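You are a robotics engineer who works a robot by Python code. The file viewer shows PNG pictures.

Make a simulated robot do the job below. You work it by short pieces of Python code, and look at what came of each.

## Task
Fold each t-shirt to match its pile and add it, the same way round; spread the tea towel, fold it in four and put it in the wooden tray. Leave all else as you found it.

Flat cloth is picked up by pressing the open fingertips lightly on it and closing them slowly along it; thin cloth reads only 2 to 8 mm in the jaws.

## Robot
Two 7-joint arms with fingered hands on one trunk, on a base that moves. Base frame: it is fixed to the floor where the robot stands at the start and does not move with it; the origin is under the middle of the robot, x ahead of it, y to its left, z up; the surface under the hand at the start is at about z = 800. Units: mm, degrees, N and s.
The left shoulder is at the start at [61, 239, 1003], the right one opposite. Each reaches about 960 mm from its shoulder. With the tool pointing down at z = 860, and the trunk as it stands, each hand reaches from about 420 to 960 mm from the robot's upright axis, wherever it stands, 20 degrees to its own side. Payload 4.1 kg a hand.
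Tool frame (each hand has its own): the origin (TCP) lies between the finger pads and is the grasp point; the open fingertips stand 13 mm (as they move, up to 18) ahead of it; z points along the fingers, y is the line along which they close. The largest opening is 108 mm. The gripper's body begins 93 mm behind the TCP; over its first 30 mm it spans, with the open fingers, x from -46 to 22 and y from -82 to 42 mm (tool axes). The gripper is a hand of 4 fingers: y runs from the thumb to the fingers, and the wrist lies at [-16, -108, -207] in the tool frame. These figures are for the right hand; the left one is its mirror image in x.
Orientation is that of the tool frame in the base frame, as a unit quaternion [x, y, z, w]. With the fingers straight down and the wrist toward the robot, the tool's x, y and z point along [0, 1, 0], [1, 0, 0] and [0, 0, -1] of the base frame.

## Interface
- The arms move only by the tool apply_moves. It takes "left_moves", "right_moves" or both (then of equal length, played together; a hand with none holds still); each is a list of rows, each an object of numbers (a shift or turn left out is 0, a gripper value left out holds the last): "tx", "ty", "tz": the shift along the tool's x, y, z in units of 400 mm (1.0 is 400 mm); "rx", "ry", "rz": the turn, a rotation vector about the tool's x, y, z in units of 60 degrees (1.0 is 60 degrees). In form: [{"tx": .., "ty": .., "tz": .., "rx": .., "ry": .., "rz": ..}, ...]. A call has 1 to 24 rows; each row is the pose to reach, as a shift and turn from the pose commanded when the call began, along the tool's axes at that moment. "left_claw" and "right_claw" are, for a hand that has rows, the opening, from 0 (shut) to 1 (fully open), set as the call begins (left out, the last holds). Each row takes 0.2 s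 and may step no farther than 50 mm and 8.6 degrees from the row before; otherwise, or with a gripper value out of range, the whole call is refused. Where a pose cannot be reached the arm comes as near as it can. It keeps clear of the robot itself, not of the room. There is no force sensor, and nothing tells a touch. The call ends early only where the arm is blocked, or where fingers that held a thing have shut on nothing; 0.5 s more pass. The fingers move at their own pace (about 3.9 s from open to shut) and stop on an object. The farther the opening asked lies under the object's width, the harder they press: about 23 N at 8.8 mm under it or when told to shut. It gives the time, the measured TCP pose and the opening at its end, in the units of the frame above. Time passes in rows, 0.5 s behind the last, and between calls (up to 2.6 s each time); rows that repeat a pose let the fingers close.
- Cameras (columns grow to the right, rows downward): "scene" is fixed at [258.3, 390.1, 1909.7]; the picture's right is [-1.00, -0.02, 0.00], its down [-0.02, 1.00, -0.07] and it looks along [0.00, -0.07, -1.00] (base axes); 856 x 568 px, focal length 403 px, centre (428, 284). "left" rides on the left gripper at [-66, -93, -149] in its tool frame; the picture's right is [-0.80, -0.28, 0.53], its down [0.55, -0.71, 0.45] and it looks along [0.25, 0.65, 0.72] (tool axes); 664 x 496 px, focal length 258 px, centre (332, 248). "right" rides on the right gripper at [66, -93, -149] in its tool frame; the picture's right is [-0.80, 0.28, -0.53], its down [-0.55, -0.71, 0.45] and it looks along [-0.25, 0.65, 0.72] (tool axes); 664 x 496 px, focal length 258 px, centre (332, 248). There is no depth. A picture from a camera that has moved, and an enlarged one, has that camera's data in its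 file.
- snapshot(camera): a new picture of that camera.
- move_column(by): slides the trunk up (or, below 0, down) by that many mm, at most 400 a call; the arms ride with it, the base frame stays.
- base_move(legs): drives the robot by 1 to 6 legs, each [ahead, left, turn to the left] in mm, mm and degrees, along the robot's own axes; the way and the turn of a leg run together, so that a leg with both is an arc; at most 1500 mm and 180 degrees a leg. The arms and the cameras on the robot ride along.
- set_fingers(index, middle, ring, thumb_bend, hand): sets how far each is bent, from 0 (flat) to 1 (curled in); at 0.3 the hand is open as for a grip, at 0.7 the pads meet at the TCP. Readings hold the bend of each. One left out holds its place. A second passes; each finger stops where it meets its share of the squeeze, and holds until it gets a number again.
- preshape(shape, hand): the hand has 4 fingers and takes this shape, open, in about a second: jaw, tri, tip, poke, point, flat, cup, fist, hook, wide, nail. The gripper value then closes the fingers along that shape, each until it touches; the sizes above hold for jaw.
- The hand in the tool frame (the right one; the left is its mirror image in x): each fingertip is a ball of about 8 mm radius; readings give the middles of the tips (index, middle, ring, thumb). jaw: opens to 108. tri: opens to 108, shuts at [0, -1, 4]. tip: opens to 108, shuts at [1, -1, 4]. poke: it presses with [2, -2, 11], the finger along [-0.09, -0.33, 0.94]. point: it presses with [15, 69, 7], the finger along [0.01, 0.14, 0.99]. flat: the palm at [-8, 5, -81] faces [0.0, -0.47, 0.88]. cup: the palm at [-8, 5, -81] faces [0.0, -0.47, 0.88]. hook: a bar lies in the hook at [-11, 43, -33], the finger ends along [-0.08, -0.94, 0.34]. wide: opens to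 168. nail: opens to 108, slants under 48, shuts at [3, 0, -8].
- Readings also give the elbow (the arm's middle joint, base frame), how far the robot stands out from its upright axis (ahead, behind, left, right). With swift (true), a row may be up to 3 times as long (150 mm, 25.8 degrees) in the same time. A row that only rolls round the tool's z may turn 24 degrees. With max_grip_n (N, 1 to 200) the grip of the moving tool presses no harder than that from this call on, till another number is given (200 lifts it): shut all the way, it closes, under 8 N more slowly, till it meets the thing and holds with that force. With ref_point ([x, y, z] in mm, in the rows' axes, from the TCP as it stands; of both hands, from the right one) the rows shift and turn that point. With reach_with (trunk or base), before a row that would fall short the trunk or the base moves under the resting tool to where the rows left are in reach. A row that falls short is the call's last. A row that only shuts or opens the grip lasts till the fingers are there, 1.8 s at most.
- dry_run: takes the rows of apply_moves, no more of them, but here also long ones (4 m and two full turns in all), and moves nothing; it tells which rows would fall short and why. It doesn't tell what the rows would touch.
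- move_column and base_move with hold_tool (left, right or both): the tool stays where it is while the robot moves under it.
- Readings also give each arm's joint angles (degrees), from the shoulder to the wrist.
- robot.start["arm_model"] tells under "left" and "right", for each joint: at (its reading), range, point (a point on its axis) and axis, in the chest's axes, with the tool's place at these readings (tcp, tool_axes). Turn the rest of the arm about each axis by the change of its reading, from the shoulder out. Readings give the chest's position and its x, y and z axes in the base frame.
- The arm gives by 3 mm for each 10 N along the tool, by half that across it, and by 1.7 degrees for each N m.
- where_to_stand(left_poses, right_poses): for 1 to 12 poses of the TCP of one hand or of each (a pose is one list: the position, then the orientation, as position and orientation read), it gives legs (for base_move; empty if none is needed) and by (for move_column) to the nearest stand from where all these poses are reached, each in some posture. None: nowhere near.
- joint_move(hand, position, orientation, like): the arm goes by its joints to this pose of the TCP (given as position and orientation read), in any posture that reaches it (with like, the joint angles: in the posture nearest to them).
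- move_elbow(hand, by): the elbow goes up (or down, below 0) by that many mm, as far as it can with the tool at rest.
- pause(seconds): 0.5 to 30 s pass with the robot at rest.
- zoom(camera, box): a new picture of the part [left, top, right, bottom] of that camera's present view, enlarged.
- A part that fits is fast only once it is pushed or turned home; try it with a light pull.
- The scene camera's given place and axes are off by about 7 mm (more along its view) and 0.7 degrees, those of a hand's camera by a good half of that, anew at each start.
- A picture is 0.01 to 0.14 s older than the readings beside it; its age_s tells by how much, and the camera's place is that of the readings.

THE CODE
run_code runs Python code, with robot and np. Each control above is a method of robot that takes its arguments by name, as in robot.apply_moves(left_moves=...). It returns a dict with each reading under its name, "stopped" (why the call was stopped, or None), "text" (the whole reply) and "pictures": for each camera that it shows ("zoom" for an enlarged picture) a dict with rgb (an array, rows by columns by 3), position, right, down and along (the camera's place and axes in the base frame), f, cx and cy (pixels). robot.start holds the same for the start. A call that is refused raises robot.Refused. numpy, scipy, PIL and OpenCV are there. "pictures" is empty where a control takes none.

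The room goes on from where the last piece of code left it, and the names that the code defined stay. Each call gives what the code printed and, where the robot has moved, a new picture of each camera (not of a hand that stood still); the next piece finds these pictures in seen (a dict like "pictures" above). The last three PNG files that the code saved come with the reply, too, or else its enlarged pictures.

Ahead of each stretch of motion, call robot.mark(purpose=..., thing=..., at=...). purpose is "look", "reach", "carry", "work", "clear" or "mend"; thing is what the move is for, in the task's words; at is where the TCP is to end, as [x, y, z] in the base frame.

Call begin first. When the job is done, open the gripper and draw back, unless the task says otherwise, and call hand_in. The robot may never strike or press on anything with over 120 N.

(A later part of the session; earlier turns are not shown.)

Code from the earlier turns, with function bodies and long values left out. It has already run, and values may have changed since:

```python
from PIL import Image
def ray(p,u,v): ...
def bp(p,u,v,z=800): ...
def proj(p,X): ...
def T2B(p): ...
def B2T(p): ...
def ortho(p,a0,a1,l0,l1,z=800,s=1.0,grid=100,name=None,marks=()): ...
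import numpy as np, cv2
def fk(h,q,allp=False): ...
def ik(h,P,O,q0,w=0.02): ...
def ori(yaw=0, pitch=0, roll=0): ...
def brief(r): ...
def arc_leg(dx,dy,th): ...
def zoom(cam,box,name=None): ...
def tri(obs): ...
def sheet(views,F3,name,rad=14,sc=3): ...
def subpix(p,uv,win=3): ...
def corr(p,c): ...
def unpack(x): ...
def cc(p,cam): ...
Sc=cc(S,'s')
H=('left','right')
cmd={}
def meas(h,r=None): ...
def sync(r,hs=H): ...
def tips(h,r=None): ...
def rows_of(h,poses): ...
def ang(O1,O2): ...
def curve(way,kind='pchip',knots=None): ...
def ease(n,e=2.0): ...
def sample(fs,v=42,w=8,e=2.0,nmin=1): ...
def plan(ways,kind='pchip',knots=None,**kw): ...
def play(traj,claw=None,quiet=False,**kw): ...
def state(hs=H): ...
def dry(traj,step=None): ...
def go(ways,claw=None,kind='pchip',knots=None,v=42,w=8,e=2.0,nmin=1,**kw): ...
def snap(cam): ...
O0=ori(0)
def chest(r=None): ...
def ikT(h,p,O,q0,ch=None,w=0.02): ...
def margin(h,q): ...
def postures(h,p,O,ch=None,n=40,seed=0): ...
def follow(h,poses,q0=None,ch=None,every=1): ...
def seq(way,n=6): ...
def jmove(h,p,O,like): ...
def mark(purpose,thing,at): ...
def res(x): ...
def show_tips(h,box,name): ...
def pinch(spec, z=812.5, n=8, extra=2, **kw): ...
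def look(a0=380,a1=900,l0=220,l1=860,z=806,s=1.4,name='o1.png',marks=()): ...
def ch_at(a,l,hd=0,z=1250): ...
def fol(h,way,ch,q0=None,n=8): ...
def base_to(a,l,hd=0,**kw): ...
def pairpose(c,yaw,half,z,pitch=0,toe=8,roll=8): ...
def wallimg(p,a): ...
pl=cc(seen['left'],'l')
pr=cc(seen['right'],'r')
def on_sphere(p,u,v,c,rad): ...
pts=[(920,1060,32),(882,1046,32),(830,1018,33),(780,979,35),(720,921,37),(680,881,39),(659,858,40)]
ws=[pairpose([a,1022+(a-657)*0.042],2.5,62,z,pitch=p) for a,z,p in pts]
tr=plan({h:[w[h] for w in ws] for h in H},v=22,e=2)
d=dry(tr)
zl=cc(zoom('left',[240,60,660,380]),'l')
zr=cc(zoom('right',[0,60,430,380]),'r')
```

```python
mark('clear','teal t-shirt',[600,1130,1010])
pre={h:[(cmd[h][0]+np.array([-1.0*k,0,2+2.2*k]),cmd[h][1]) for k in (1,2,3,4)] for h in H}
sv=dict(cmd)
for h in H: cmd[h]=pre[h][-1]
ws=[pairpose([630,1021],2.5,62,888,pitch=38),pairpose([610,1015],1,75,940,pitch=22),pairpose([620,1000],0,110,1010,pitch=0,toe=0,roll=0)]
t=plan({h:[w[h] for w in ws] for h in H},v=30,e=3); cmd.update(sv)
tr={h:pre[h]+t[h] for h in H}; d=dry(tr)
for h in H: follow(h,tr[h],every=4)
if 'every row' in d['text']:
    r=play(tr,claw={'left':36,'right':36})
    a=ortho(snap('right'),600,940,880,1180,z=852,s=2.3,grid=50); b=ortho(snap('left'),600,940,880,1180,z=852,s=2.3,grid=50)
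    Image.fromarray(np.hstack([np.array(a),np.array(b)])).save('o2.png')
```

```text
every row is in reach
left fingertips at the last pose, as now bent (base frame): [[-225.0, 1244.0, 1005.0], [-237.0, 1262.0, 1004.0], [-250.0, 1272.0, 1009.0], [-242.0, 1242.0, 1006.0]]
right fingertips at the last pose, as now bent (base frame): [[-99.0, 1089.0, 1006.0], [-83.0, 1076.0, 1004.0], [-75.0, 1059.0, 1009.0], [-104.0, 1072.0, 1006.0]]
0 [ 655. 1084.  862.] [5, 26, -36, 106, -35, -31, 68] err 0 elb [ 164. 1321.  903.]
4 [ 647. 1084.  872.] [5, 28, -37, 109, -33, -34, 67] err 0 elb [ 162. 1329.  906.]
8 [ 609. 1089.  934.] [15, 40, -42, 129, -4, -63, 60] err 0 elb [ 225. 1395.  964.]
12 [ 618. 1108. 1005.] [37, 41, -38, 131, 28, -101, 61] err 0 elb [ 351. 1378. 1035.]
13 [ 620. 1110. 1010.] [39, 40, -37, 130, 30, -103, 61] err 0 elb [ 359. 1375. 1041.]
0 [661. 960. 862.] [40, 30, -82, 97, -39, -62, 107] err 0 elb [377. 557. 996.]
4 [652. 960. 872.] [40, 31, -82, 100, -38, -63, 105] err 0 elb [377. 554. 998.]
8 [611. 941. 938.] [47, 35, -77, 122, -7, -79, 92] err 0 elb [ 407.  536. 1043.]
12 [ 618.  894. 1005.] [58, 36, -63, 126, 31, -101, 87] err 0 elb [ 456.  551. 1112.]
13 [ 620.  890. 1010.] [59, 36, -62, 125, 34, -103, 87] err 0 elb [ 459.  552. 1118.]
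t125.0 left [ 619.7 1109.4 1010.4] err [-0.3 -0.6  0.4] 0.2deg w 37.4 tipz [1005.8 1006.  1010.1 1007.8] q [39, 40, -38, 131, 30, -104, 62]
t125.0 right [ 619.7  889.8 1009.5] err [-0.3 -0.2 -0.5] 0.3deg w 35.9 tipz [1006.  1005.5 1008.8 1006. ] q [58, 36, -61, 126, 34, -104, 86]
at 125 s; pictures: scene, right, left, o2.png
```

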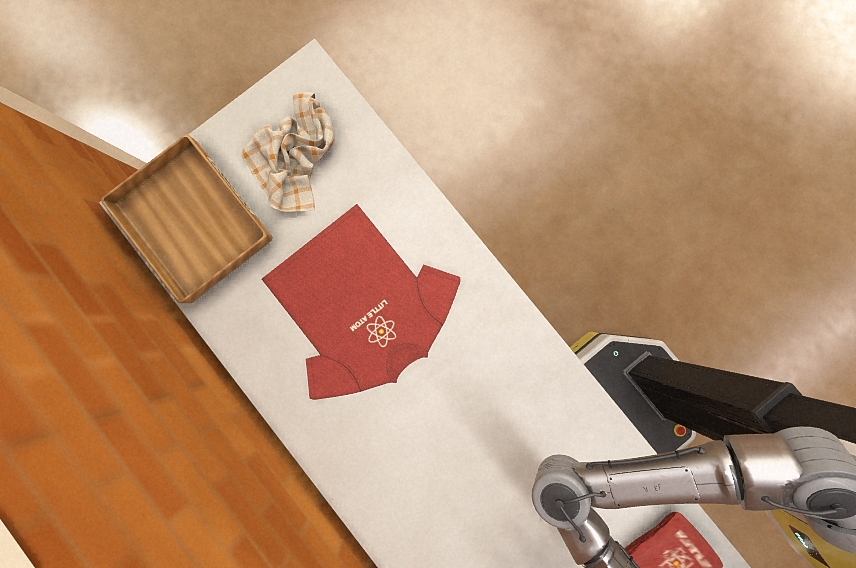

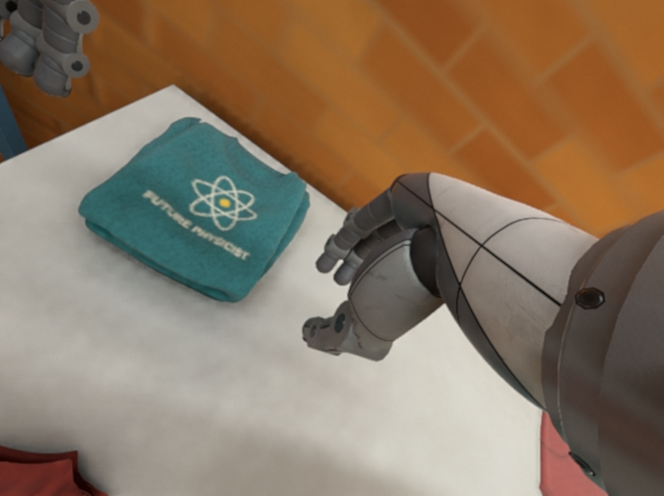

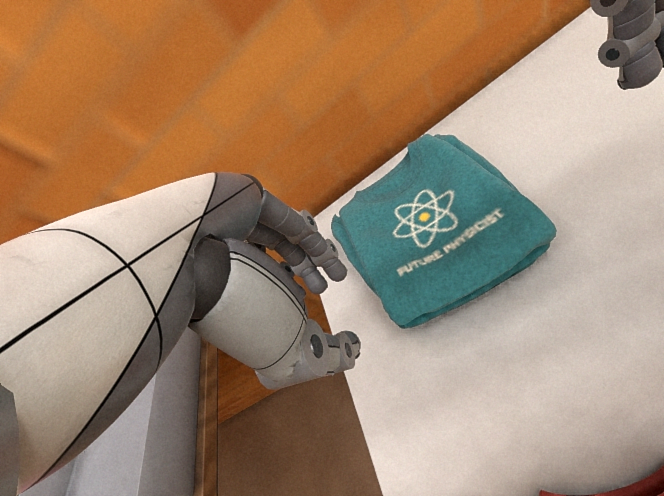

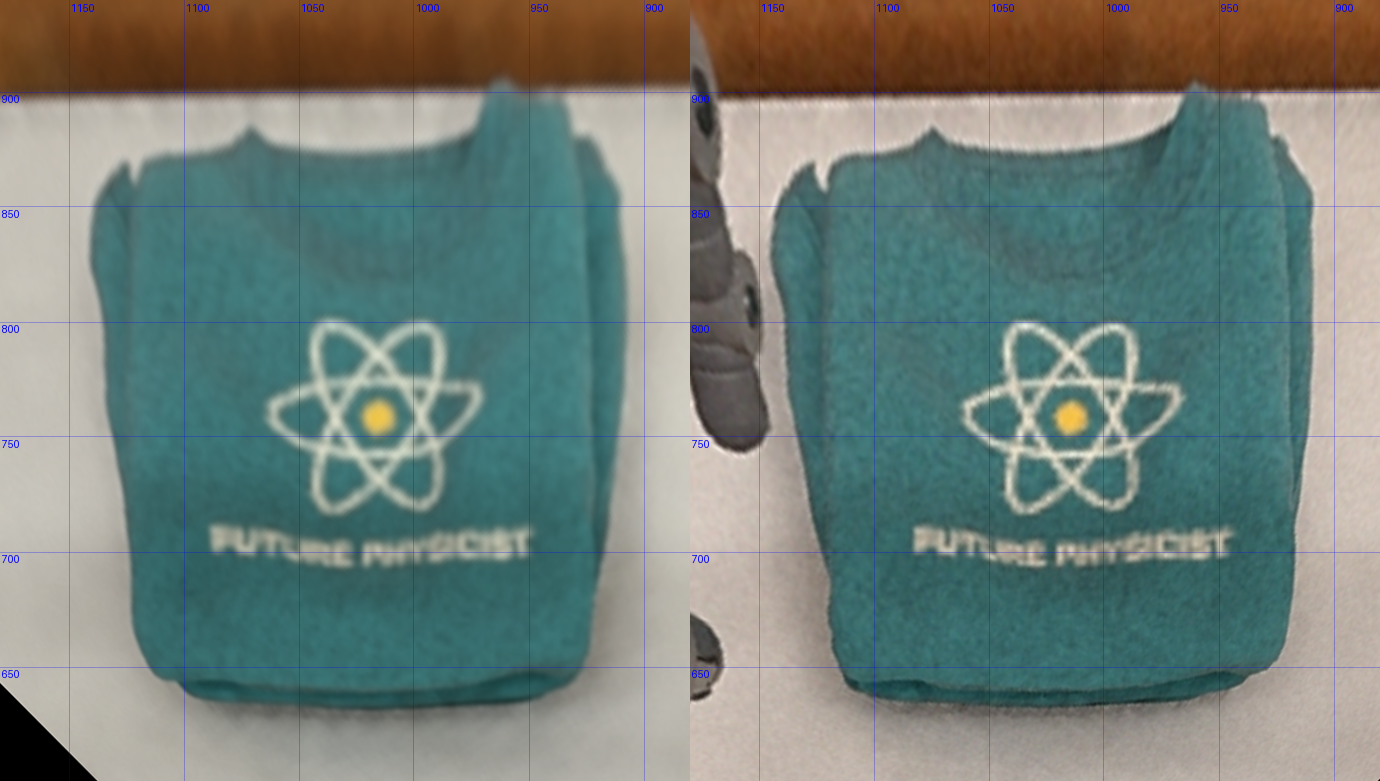

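```python
zl=cc(zoom('left',[310,120,590,330],'z1.png'),'l'); zr=cc(zoom('right',[60,100,340,310],'z2.png'),'r')
```

```text
at 125 s; pictures: z1.png, z2.png
```

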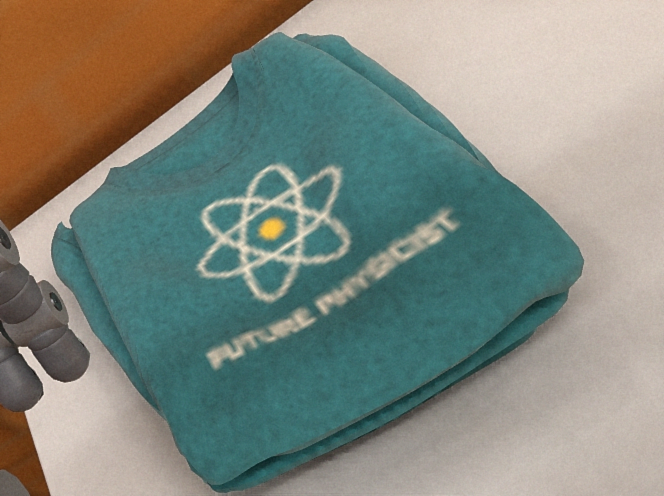

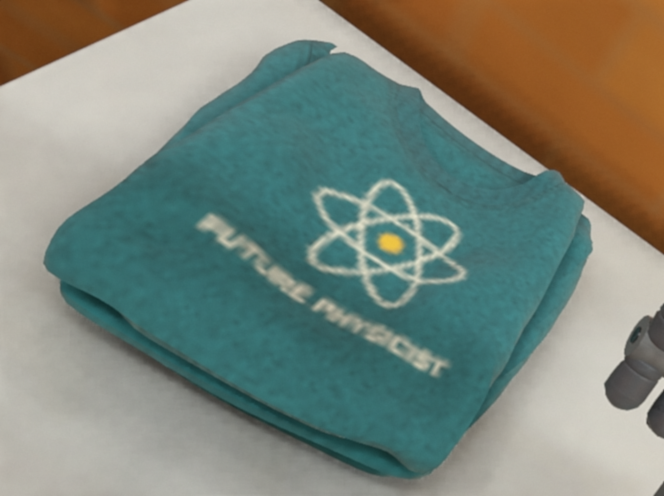

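```python
for n,a,b in (('dot',(270,229),(390,243)),('neckL',(110,168),(417,88)),('neckR',(234,56),(548,170)),('shR',(279,33),(583,197)),('hemL',(65,223),(335,45)),('shL',(72,222),(343,53)),('hemR',(305,35),(585,213)),('bulgeL',(52,250),(290,42)),('bulgeR',(343,38),(592,245)),('frontR',(582,270),(425,476)),('frontL',(205,482),(45,262))):
    print(n,tri([(zl,*a),(zr,*b)]))
```

```text
dot (array([ 756.1, 1015.3,  855. ]), array([0.2, 0.2]))
neckL (array([ 896.3, 1076.1,  842.3]), array([0.4, 0.4]))
neckR (array([871.9, 967.8, 875.9]), array([1.3, 1.3]))
shR (array([873.1, 937.4, 871.1]), array([1.3, 1.3]))
hemL (array([ 866.5, 1123.7,  853.3]), array([1.3, 1.3]))
shL (array([ 871.6, 1120.3,  846.3]), array([2., 2.]))
hemR (array([851.4, 930.9, 877.2]), array([2.4, 2.4]))
bulgeL (array([ 847.9, 1140.6,  852.9]), array([1.3, 1.3]))
bulgeR (array([842.1, 914.1, 865.3]), array([2.4, 2.4]))
frontR (array([649. , 927.7, 851.3]), array([1.7, 1.7]))
frontL (array([ 650.4, 1116.2,  845.6]), array([0.8, 0.8]))
at 125 s; pictures: none, as the robot has not moved
```

```python
mark('reach','red t-shirt',[677,178,826])
base_to(15,130)
tr=plan({'left':[([660,215,900],O0),([677,178,826],O0)],'right':[([660,-150,905],O0),([681,-198,826],O0)]},kind='spline')
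def two(a,z,pitch,sh): return {'left':(np.array([a,178+sh,z],float),ori(0,pitch)),'right':(np.array([a+2,-198+sh,z],float),ori(0,pitch))}
ws=[two(677,812,0,0),two(690,1000,10,50),two(780,1170,25,100),two(880,1185,30,110),two(800,1100,30,110),two(650,960,32,110),two(490,826,35,110)]
d=dry({h:tr[h][::2]+[w[h] for w in ws] for h in H})
for h in H: fol(h,[cmd[h]]+[tr[h][-1]]+[w[h] for w in ws],chest())
```

```text
t 129.4 stopped None base [-81.1, 120.7, 40.4] T [ 15.  144.6] chest z 1248.5
  left [ 595.9  323.7 1010.1] w 37.4 q [39.0, 40.5, -37.7, 130.9, 30.0, -104.3, 62.3] elb [ 337.  590. 1041.]
  right [ 596.   104.1 1009.7] w 35.9 q [58.4, 35.9, -61.3, 126.2, 33.5, -103.7, 86.5] elb [ 432. -235. 1114.]
every row is in reach
left fingertips at the last pose, as now bent (base frame): [[216.0, 543.0, 838.0], [204.0, 558.0, 838.0], [191.0, 570.0, 841.0], [176.0, 524.0, 809.0]]
right fingertips at the last pose, as now bent (base frame): [[448.0, 268.0, 838.0], [459.0, 254.0, 838.0], [470.0, 240.0, 841.0], [421.0, 233.0, 809.0]]
   left [677. 178. 826.] [41, 20, -57, 93, 12, -80, 66] err 0 margin 14 elb [361. 458. 986.]
   left [677. 178. 812.] [40, 20, -57, 91, 11, -78, 67] err 0 margin 35 elb [358. 457. 982.]
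   left [ 690.  228. 1000.] [47, 29, -48, 112, 15, -93, 63] err 0 margin 22 elb [ 390.  507. 1040.]
   left [ 780.  278. 1170.] [59, 35, -40, 106, 17, -85, 57] err 0 margin 23 elb [ 431.  527. 1126.]
   left [ 880.  288. 1185.] [65, 32, -41, 85, 15, -68, 53] err 0 margin 32 elb [ 452.  497. 1153.]
   left [ 800.  288. 1100.] [51, 34, -43, 102, 6, -73, 60] err 0 margin 42 elb [ 403.  534. 1078.]
   left [650. 288. 960.] [27, 35, -51, 119, -19, -73, 69] err 0 margin 25 elb [275. 571. 971.]
   left [490. 288. 826.] [2, 37, -61, 118, -53, -64, 86] err 0 margin 23 elb [111. 589. 927.]
   right [ 681. -198.  826.] [36, 61, -59, 101, 30, -52, 63] err 0 margin 17 elb [ 292. -394. 1104.]
   right [ 679. -198.  812.] [35, 60, -60, 100, 28, -51, 64] err 0 margin 43 elb [ 290. -392. 1096.]
   right [ 692. -148. 1000.] [44, 66, -53, 118, 31, -66, 69] err 0 margin 26 elb [ 310. -406. 1163.]
   right [ 782.  -98. 1170.] [61, 60, -50, 111, 29, -70, 67] err 0 margin 26 elb [ 382. -358. 1208.]
   right [ 882.  -88. 1185.] [67, 50, -53, 89, 26, -58, 62] err 0 margin 36 elb [ 427. -302. 1207.]
   right [ 802.  -88. 1100.] [53, 54, -52, 106, 13, -62, 71] err 0 margin 38 elb [ 377. -345. 1150.]
   right [652. -88. 960.] [28, 56, -55, 122, -15, -65, 84] err 0 margin 22 elb [ 264. -384. 1057.]
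   right [492. -88. 826.] [2, 54, -62, 120, -53, -61, 101] err 0 margin 20 elb [ 123. -388. 1000.]
at 129 s; pictures: scene, right, left
```

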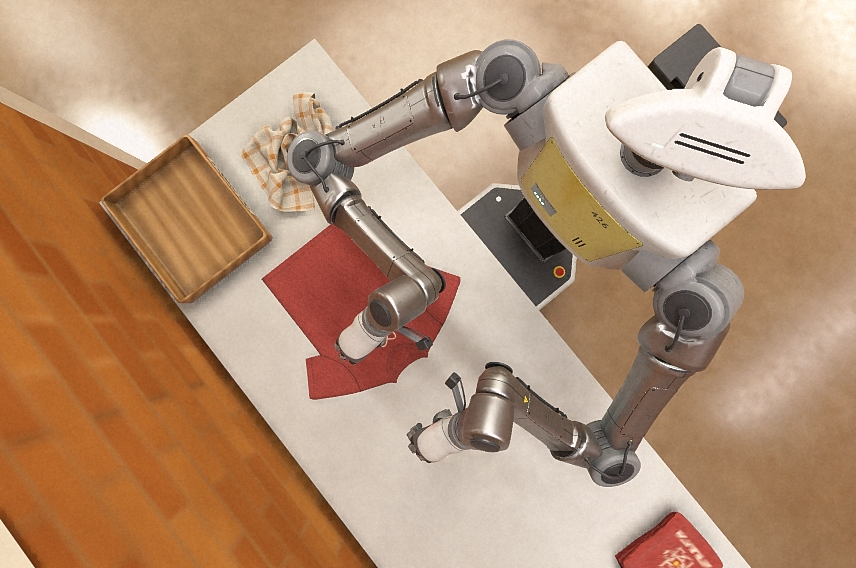

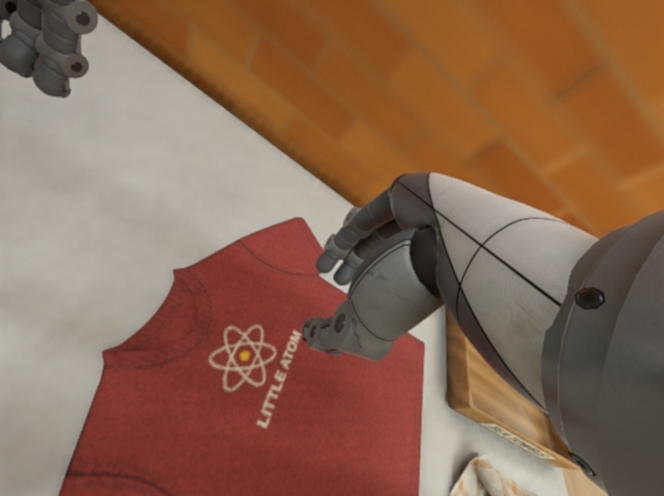

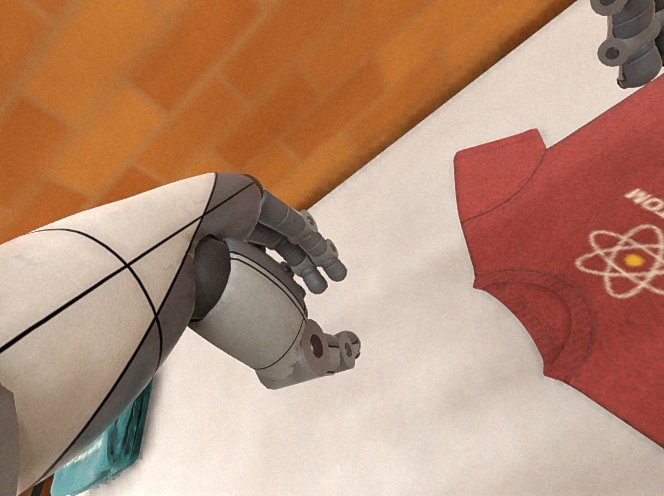

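```python
pl=cc(seen['left'],'l');pr=cc(seen['right'],'r')
a=ortho(pl,480,860,0,280,z=804,s=2,grid=50); b=ortho(pr,480,860,-260,280,z=804,s=2,grid=50)
Image.fromarray(np.hstack([np.array(a),np.array(b)])).save('o2.png')
zoom('left',[30,370,190,495],'z1.png');
```

```text
at 129 s; pictures: o2.png, z1.png
```

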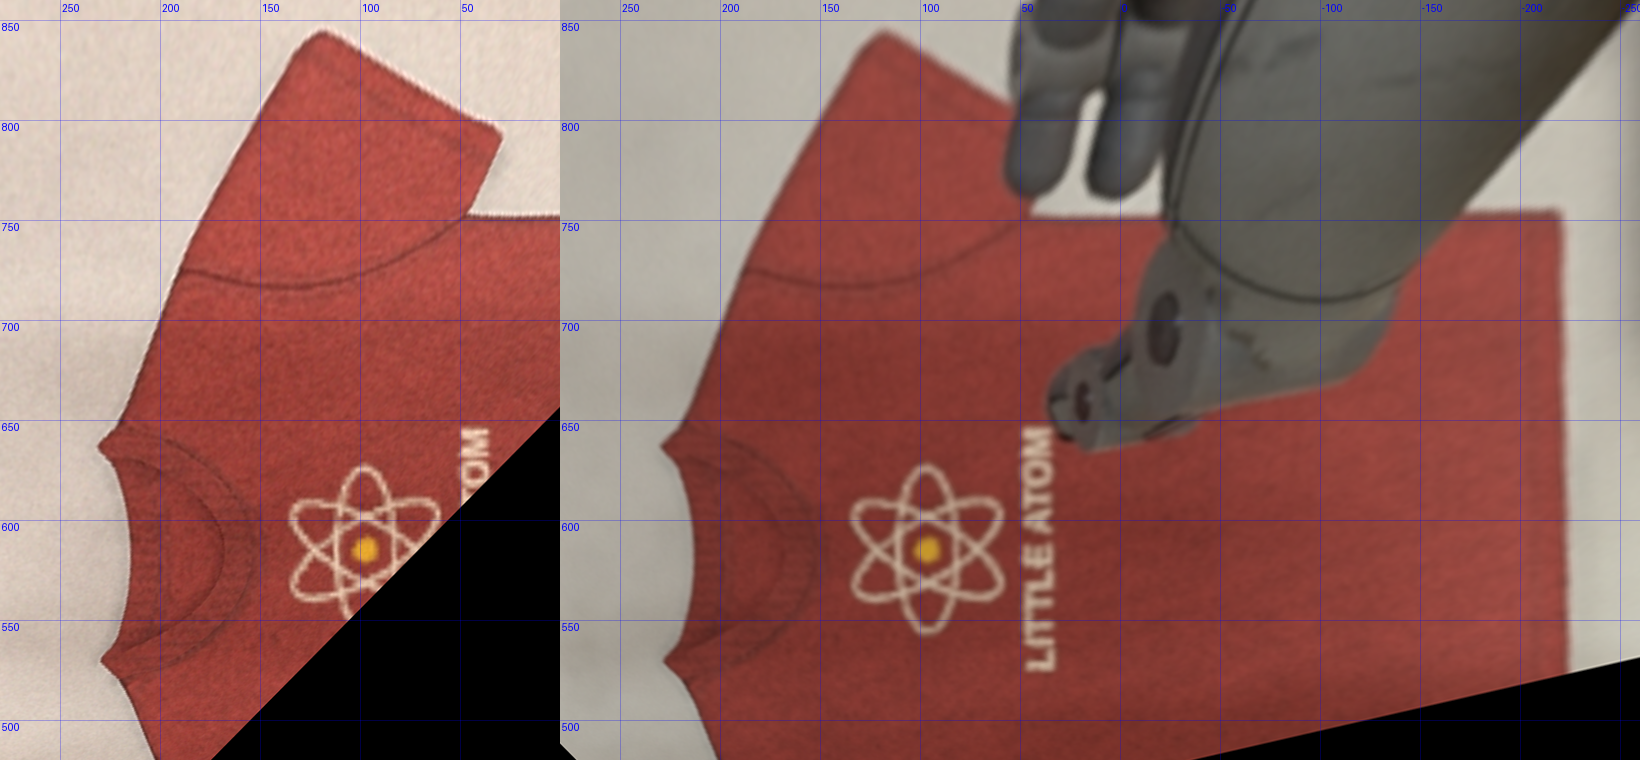

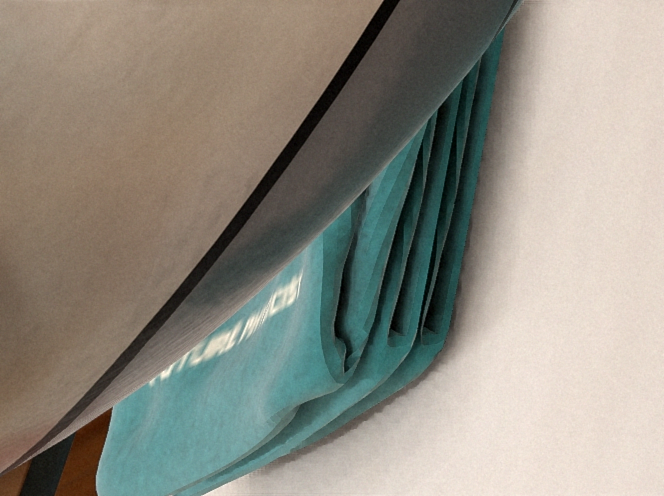

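```python
mark('reach','red t-shirt',[677,180,812])
tr=plan({'left':[([660,212,900],O0),([677,180,835],O0)],'right':[([665,-165,905],O0),([681,-200,835],O0)]},e=2)
for h in H: tr[h]+=[(np.r_[tr[h][-1][0][:2],z],O0) for z in (824,816,812)]
play(tr,claw={'left':40,'right':40})
mark('work','red t-shirt',[680,180,812])
r=pinch({'left':(3,0),'right':(3,0)},z=812,n=6,extra=3)
for h in H: print(r[h+'_fingertips'],tips(h).round(1).tolist())
zoom('left',[240,180,560,420],'z1.png'); zoom('right',[120,180,440,420],'z2.png');
```

```text
t132.9 left [677.1 178.7 814.4] err [ 0.1 -1.3  2.4] 0.3deg w 40.6 tipz [809.8 810.5 814.6 811.5] q [40, 20, -57, 92, 11, -79, 67]
t132.9 right [ 681.4 -201.6  813.9] err [ 0.4 -1.6  1.9] 0.3deg w 39.8 tipz [809.7 810.  813.2 811.3] q [32, 59, -55, 100, 29, -52, 60]
t137.2 left [679.1 177.9 814.8] err [-0.9 -2.1  2.8] 0.0deg w 0.0 tipz [809.4 811.  815.7 811.4] q [41, 20, -57, 91, 11, -79, 66]
t137.2 right [ 683.8 -201.3  814.8] err [-0.2 -1.3  2.8] 0.3deg w 0.0 tipz [809.9 809.8 814.3 810.1] q [33, 58, -55, 100, 29, -52, 60]
[[-9.6, 3.8, 5.4], [9.3, 2.7, 3.8], [27.0, 0.4, -0.9], [-0.6, -10.7, 3.4]] [[682.9, 168.3, 809.4], [681.8, 187.2, 811.0], [679.5, 204.9, 815.7], [668.4, 177.3, 811.4]]
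[[9.0, 3.2, 4.9], [-8.5, 5.0, 5.0], [-28.7, -0.1, 0.5], [0.5, -10.8, 4.7]] [[687.0, -192.3, 809.9], [688.8, -209.8, 809.8], [683.7, -230.0, 814.3], [673.0, -200.8, 810.1]]
at 137 s; pictures: scene, right, left, z1.png, z2.png
```

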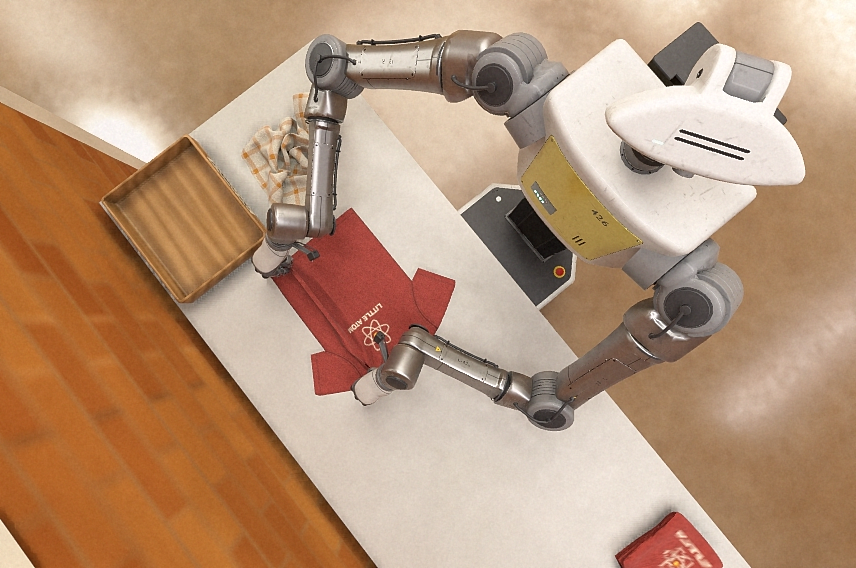

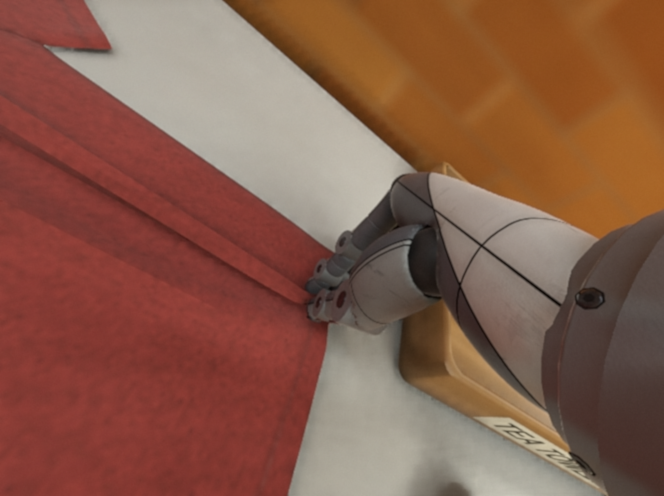

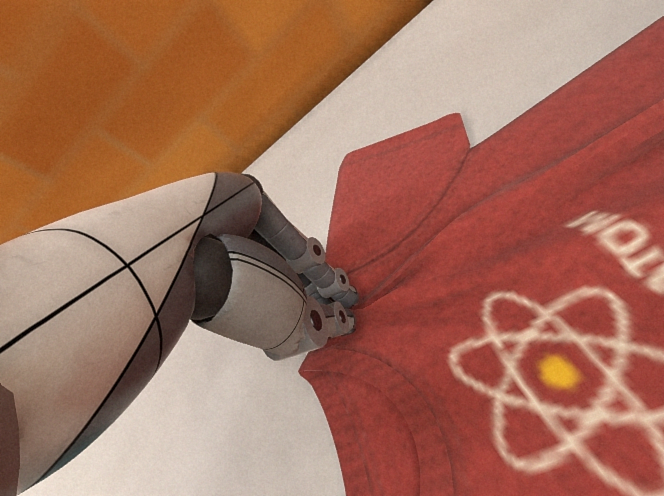

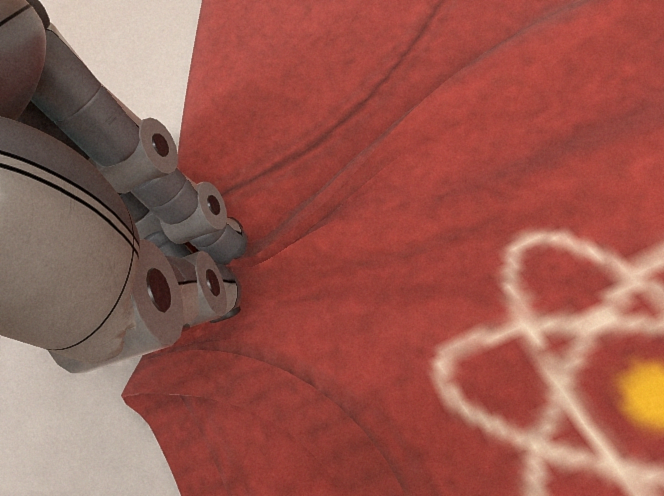

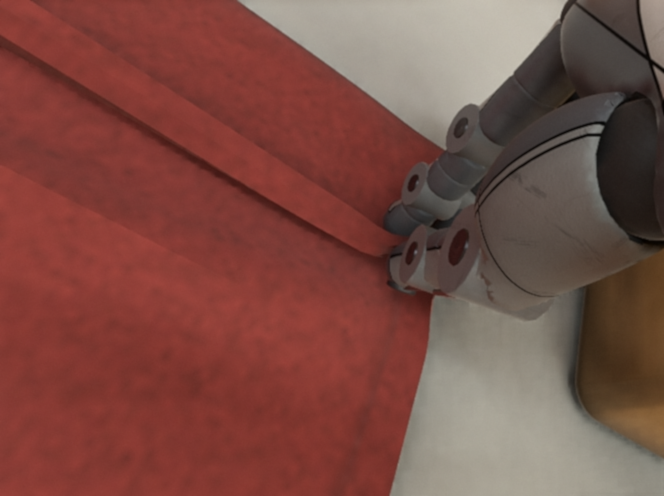

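```python
def two(a,z,pitch,sh): return {'left':(np.array([a,180+sh,z],float),ori(0,pitch)),'right':(np.array([a+1,-200+sh,z],float),ori(0,pitch))}
mark('work','red t-shirt',[870,290,1190])
ws=[two(680,880,2,8),two(695,1020,10,55),two(770,1160,22,100),two(870,1190,28,115)]
tr=plan({h:[w[h] for w in ws] for h in H},v=34,e=3); d=dry(tr)
if 'every row' in d['text']:
    r=play(tr)
    for h in H: print(r[h+'_fingertips'])
    zoom('scene',[200,200,500,480],'z1.png')
```

```text
every row is in reach
left fingertips at the last pose, as now bent (base frame): [[490.0, 778.0, 1187.0], [477.0, 793.0, 1188.0], [463.0, 804.0, 1191.0], [474.0, 777.0, 1182.0]]
right fingertips at the last pose, as now bent (base frame): [[721.0, 502.0, 1188.0], [734.0, 489.0, 1189.0], [741.0, 470.0, 1191.0], [717.0, 487.0, 1182.0]]
t142.3 left [ 869.3  294.9 1190.6] err [-0.7 -0.1  0.6] 0.3deg w 0.0 tipz [1187.6 1188.3 1190.8 1182. ] q [65, 33, -40, 88, 18, -72, 52]
t142.3 right [ 870.2  -84.3 1190.8] err [-0.8  0.7  0.8] 0.2deg w 0.0 tipz [1188.  1188.2 1190.4 1182.8] q [66, 50, -49, 92, 27, -63, 59]
[[-9.6, 3.8, 5.4], [10.8, 2.1, 3.8], [26.7, 0.8, 0.3], [-0.8, -9.9, 4.4]]
[[9.0, 3.2, 4.9], [-8.5, 4.9, 5.6], [-28.7, -0.1, 0.5], [1.0, -10.1, 3.7]]
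at 142 s; pictures: scene, right, left, z1.png
```

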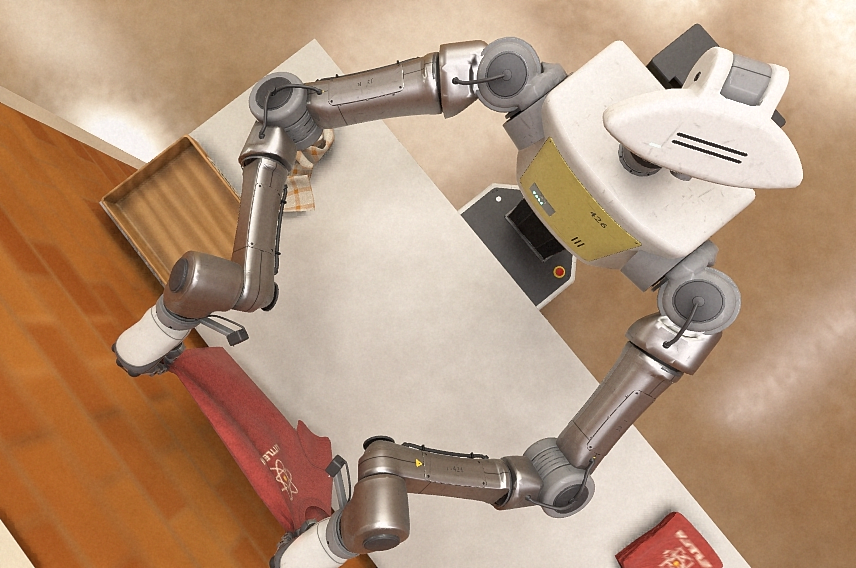

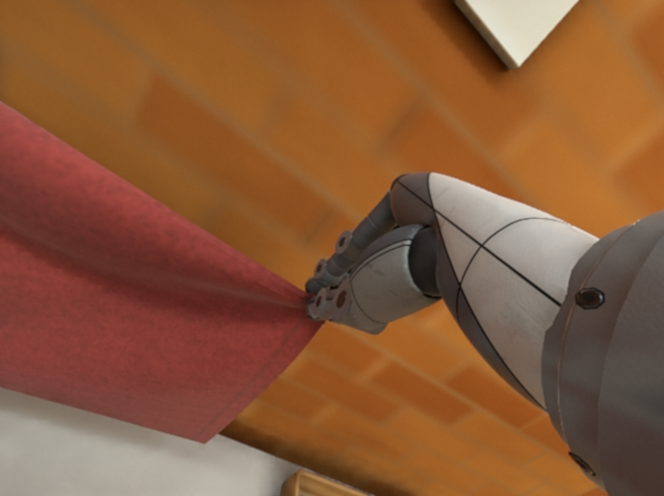

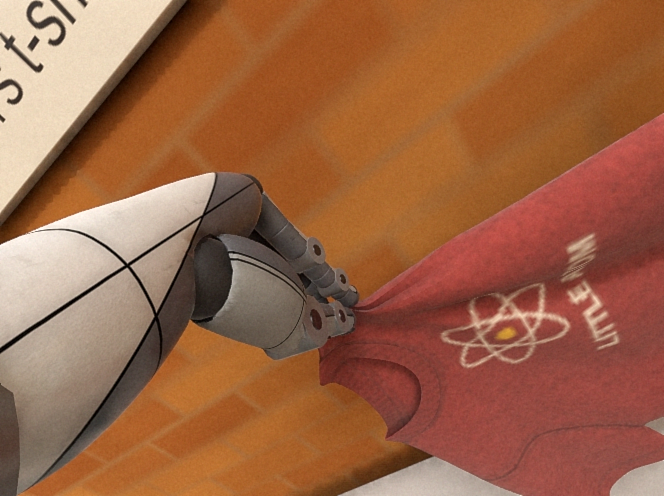

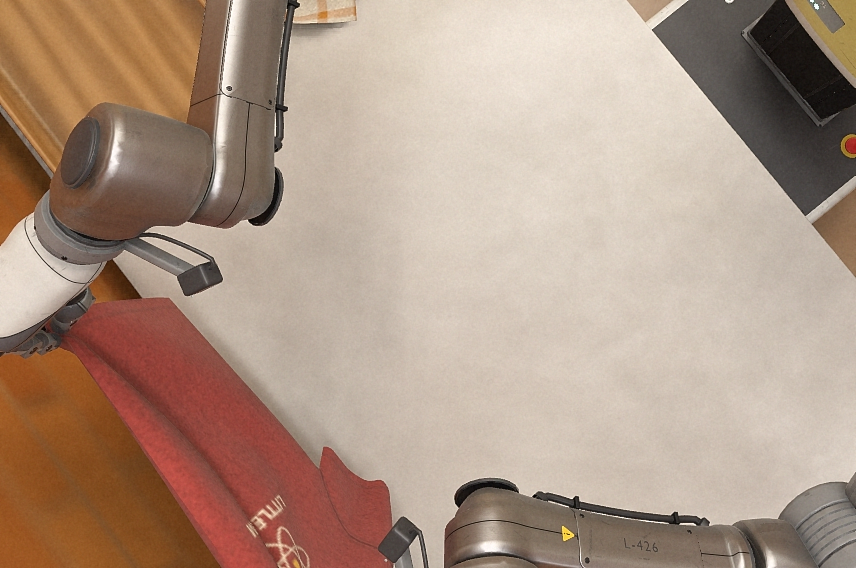

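```python
print('tip',B2T(bp(Sc,330,440,845)).round())
mark('work','red t-shirt',[455,295,828])
ws=[two(a,z,p,115) for a,z,p in ((820,1160,28),(720,1090,29),(610,985,31),(520,890,33),(470,840,35),(452,828,36))]
tr=plan({h:[w[h] for w in ws] for h in H},v=36,e=2.5); d=dry(tr)
if 'every row' in d['text']:
    r=play(tr)
    for h in H: print(B2T(r[h+'_elbow']).round())
    look(380,880,-180,420,s=1.5)
```

```text
tip [852. 236. 845.]
every row is in reach
left fingertips at the last pose, as now bent (base frame): [[169.0, 512.0, 826.0], [154.0, 527.0, 826.0], [141.0, 537.0, 828.0], [154.0, 511.0, 819.0]]
right fingertips at the last pose, as now bent (base frame): [[401.0, 234.0, 826.0], [414.0, 222.0, 827.0], [421.0, 202.0, 828.0], [398.0, 221.0, 819.0]]
t147.2 left [451.  295.7 828.2] err [-1.   0.7  0.2] 0.0deg w 0.0 tipz [826.1 826.4 828.4 818.8] q [-1, 40, -63, 121, -59, -65, 89]
t147.2 right [453.  -86.2 828.3] err [ 0.  -1.2  0.3] 0.2deg w 0.0 tipz [826.2 826.6 827.9 819.4] q [-3, 54, -62, 122, -58, -63, 101]
[ 82. 605. 936.]
[  89. -389. 1000.]
at 147 s; pictures: scene, right, left, o1.png
```

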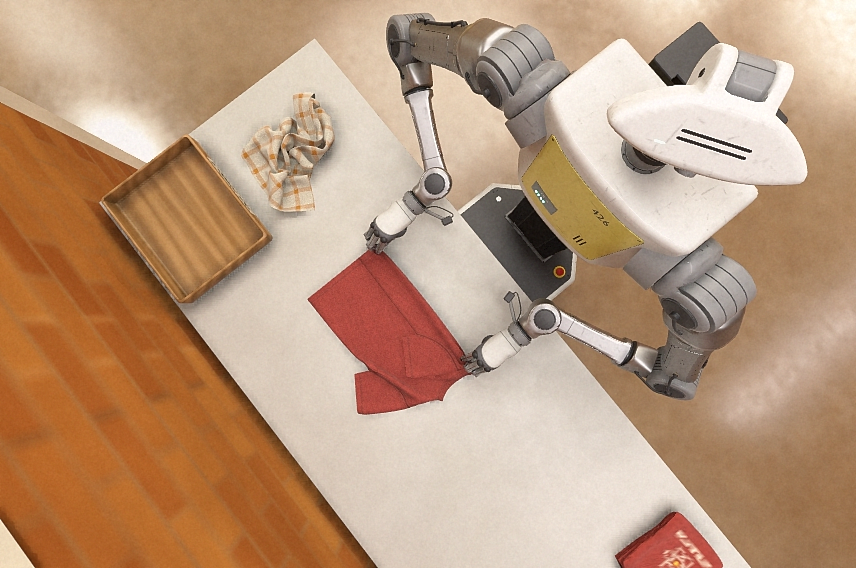

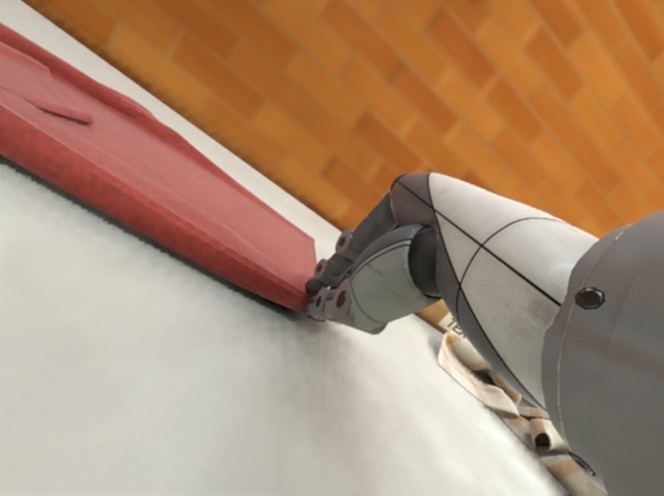

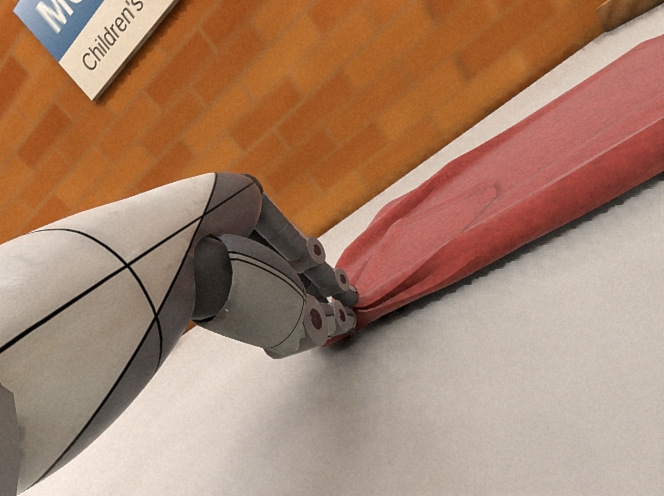

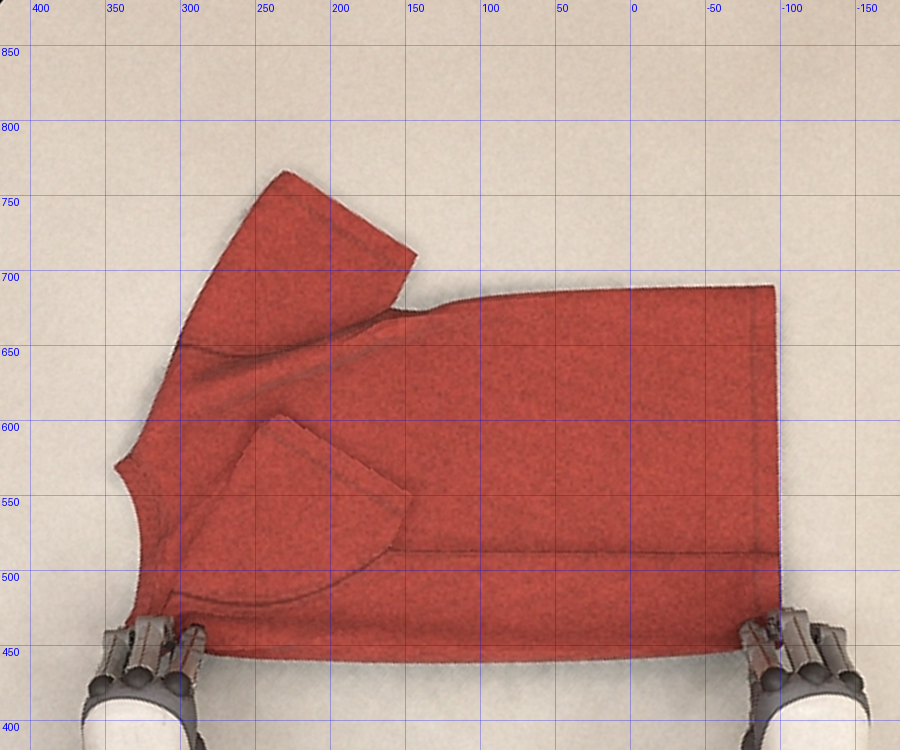

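```python
mark('clear','red t-shirt',[420,295,860])
pre={h:[(cmd[h][0]+np.array([-1.5*k,0,0.8*k]),cmd[h][1]) for k in (1,2,3,4)] for h in H}
sv=dict(cmd)
for h in H: cmd[h]=pre[h][-1]
t=plan({'left':[([425,295,838],ori(0,34)),([430,295,875],ori(0,30)),([560,275,895],ori(0,14)),([700,238,880],O0)],'right':[([426,-85,838],ori(0,34)),([431,-85,875],ori(0,30)),([540,-82,895],ori(0,14)),([640,-76,880],O0)]},v=38,e=3,knots=[0,50,110,240,380]); cmd.update(sv)
tr={h:pre[h]+t[h] for h in H}; d=dry(tr)
if 'every row' in d['text']:
    r=play(tr,claw={'left':27,'right':27})
    look(380,880,-180,420,s=1.5)
    a=ortho(snap('left'),560,800,100,330,z=805,s=2.5,grid=50); b=ortho(snap('right'),560,800,-140,90,z=805,s=2.5,grid=50)
    Image.fromarray(np.hstack([np.array(a),np.array(b)])).save('o2.png')
```

```text
every row is in reach
left fingertips at the last pose, as now bent (base frame): [[394.0, 625.0, 875.0], [380.0, 640.0, 876.0], [368.0, 651.0, 880.0], [378.0, 623.0, 876.0]]
right fingertips at the last pose, as now bent (base frame): [[537.0, 360.0, 876.0], [550.0, 347.0, 875.0], [558.0, 329.0, 881.0], [532.0, 345.0, 877.0]]
t151.7 left [699.  238.3 880. ] err [-1.   0.3  0. ] 0.1deg w 27.8 tipz [876.2 876.1 878.7 877. ] q [40, 24, -47, 98, 16, -84, 57]
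t151.7 right [639.8 -76.7 881.1] err [-0.2 -0.7  1.1] 0.3deg w 28.3 tipz [877.2 877.  881.3 878.4] q [36, 52, -55, 117, 25, -75, 69]
at 152 s; pictures: scene, right, left, o1.png, o2.png
```

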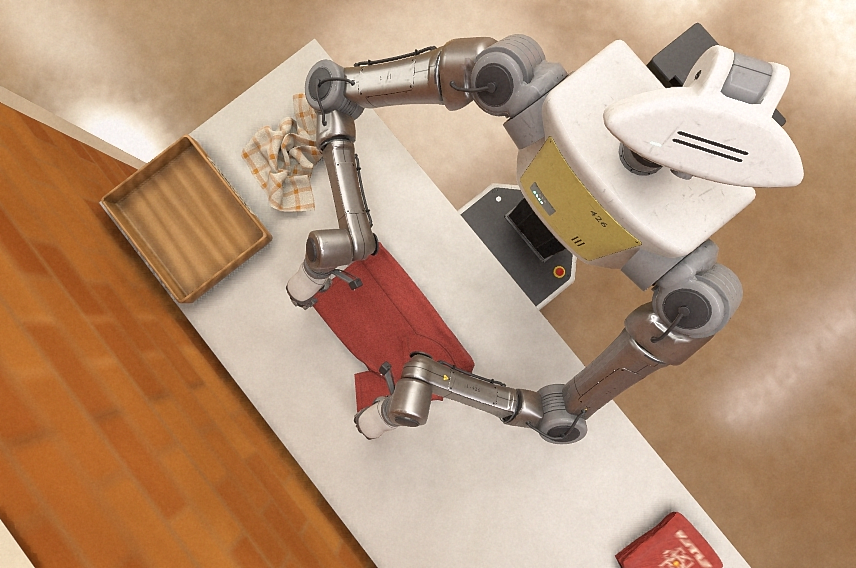

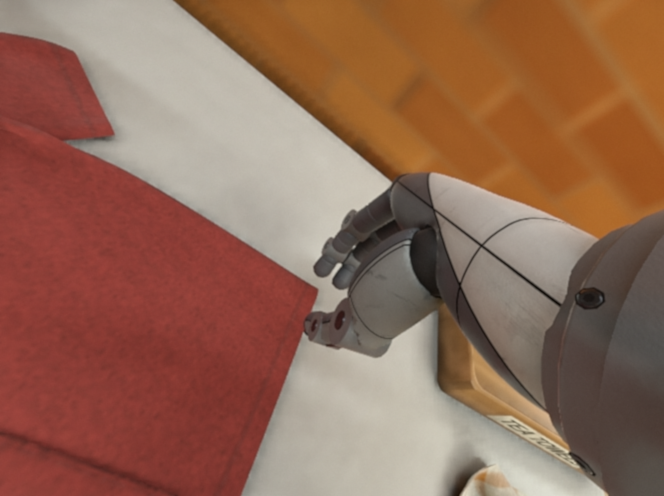

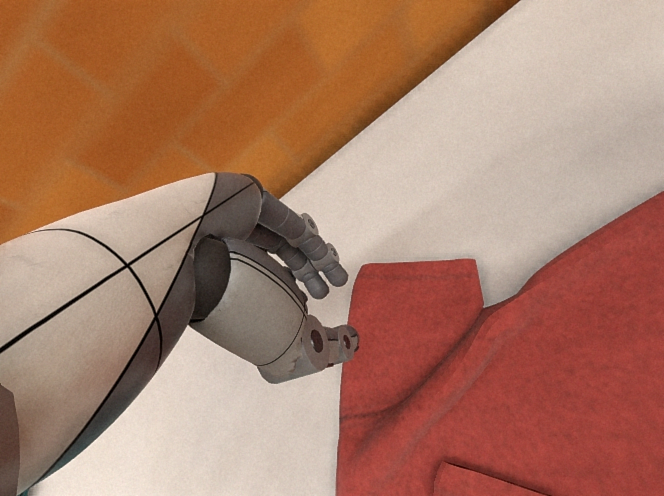

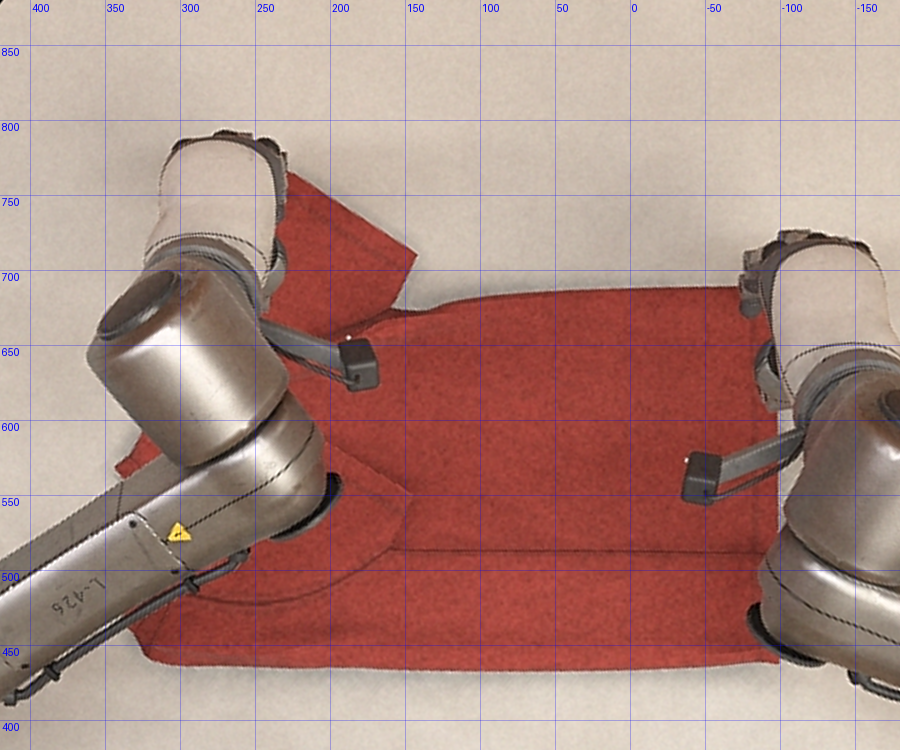

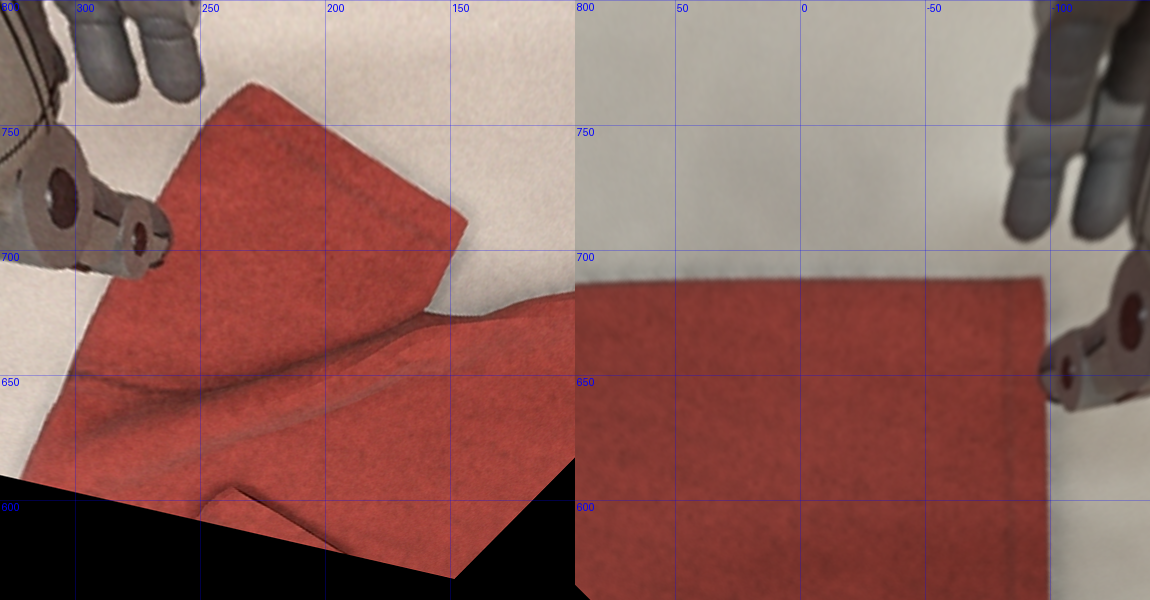

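```python
mark('reach','red t-shirt',[734,229,812])
tr=plan({'left':[([728,231,850],O0),([734,229,830],O0)],'right':[([662,-75,850],O0),([666,-75,830],O0)]},v=30,e=1.5)
for h in H: tr[h]+=[(np.r_[tr[h][-1][0][:2],z],O0) for z in (822,816,812)]
play(tr)
for h in H: print(tips(h).round(1).tolist())
mark('work','red t-shirt',[722,229,812])
r=pinch({'left':(-11,0),'right':(-11,0)},z=812,n=4,extra=3)
for h in H: print(r[h+'_fingertips'],tips(h).round(1).tolist())
mark('work','red t-shirt',[620,229,920])
r=go({'left':[([716,229,860],ori(0,5)),([676,229,904],ori(0,13)),([620,229,920],ori(0,22))],'right':[([651,-75,830],ori(0,5)),([637,-75,846],ori(0,13)),([616,-75,853],ori(0,22))]},kind='spline',v=28)
look(380,880,-180,420,s=1.5);zoom('left',[240,180,560,420],'z1.png'); zoom('right',[120,180,440,420],'z2.png');
```

```text
t153.4 left [733.4 229.4 814.7] err [-0.6  0.4  2.7] 0.2deg w 27.3 tipz [810.8 810.2 813.9 811.6] q [41, 20, -49, 83, 13, -72, 56]
t153.4 right [665.6 -76.2 813.9] err [-0.4 -1.2  1.9] 0.3deg w 28.6 tipz [810.  809.9 814.1 811.2] q [35, 47, -58, 105, 20, -66, 68]
[[753.9, 220.9, 810.8], [754.4, 239.4, 810.2], [756.3, 256.6, 813.9], [711.7, 230.8, 811.6]]
[[686.7, -67.9, 810.0], [686.7, -86.6, 809.9], [687.9, -104.8, 814.1], [643.6, -77.7, 811.2]]
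t155.3 left [722.5 228.7 814.9] err [-0.5 -0.3  2.9] 0.2deg w 0.0 tipz [811.1 810.  813.9 811.5] q [40, 20, -49, 86, 12, -74, 57]
t155.3 right [654.5 -76.2 814.6] err [-0.5 -1.2  2.6] 0.2deg w 0.0 tipz [810.8 808.8 814.  811.2] q [34, 48, -58, 107, 19, -67, 68]
[[-8.8, 2.2, 3.8], [9.8, 2.3, 4.9], [27.7, 0.4, 1.0], [-0.7, -9.0, 3.4]] [[724.7, 219.9, 811.1], [724.8, 238.5, 810.0], [723.0, 256.4, 813.9], [713.5, 228.0, 811.5]]
[[9.8, 1.3, 3.8], [-7.0, 2.6, 5.8], [-28.2, 0.6, 0.5], [1.3, -7.9, 3.4]] [[655.8, -66.4, 810.8], [657.1, -83.2, 808.8], [655.2, -104.4, 814.0], [646.6, -74.9, 811.2]]
t157.5 left [619.1 229.1 920.4] err [-0.9  0.1  0.4] 0.1deg w 0.0 tipz [916.8 917.3 919.6 915.4] q [28, 27, -54, 118, -15, -83, 66]
t157.5 right [616.6 -76.1 853.5] err [ 0.6 -1.1  0.5] 0.2deg w 0.0 tipz [849.8 850.1 853.3 847.4] q [20, 49, -56, 117, -15, -64, 80]
at 158 s; pictures: scene, right, left, o1.png, z1.png, z2.png
```

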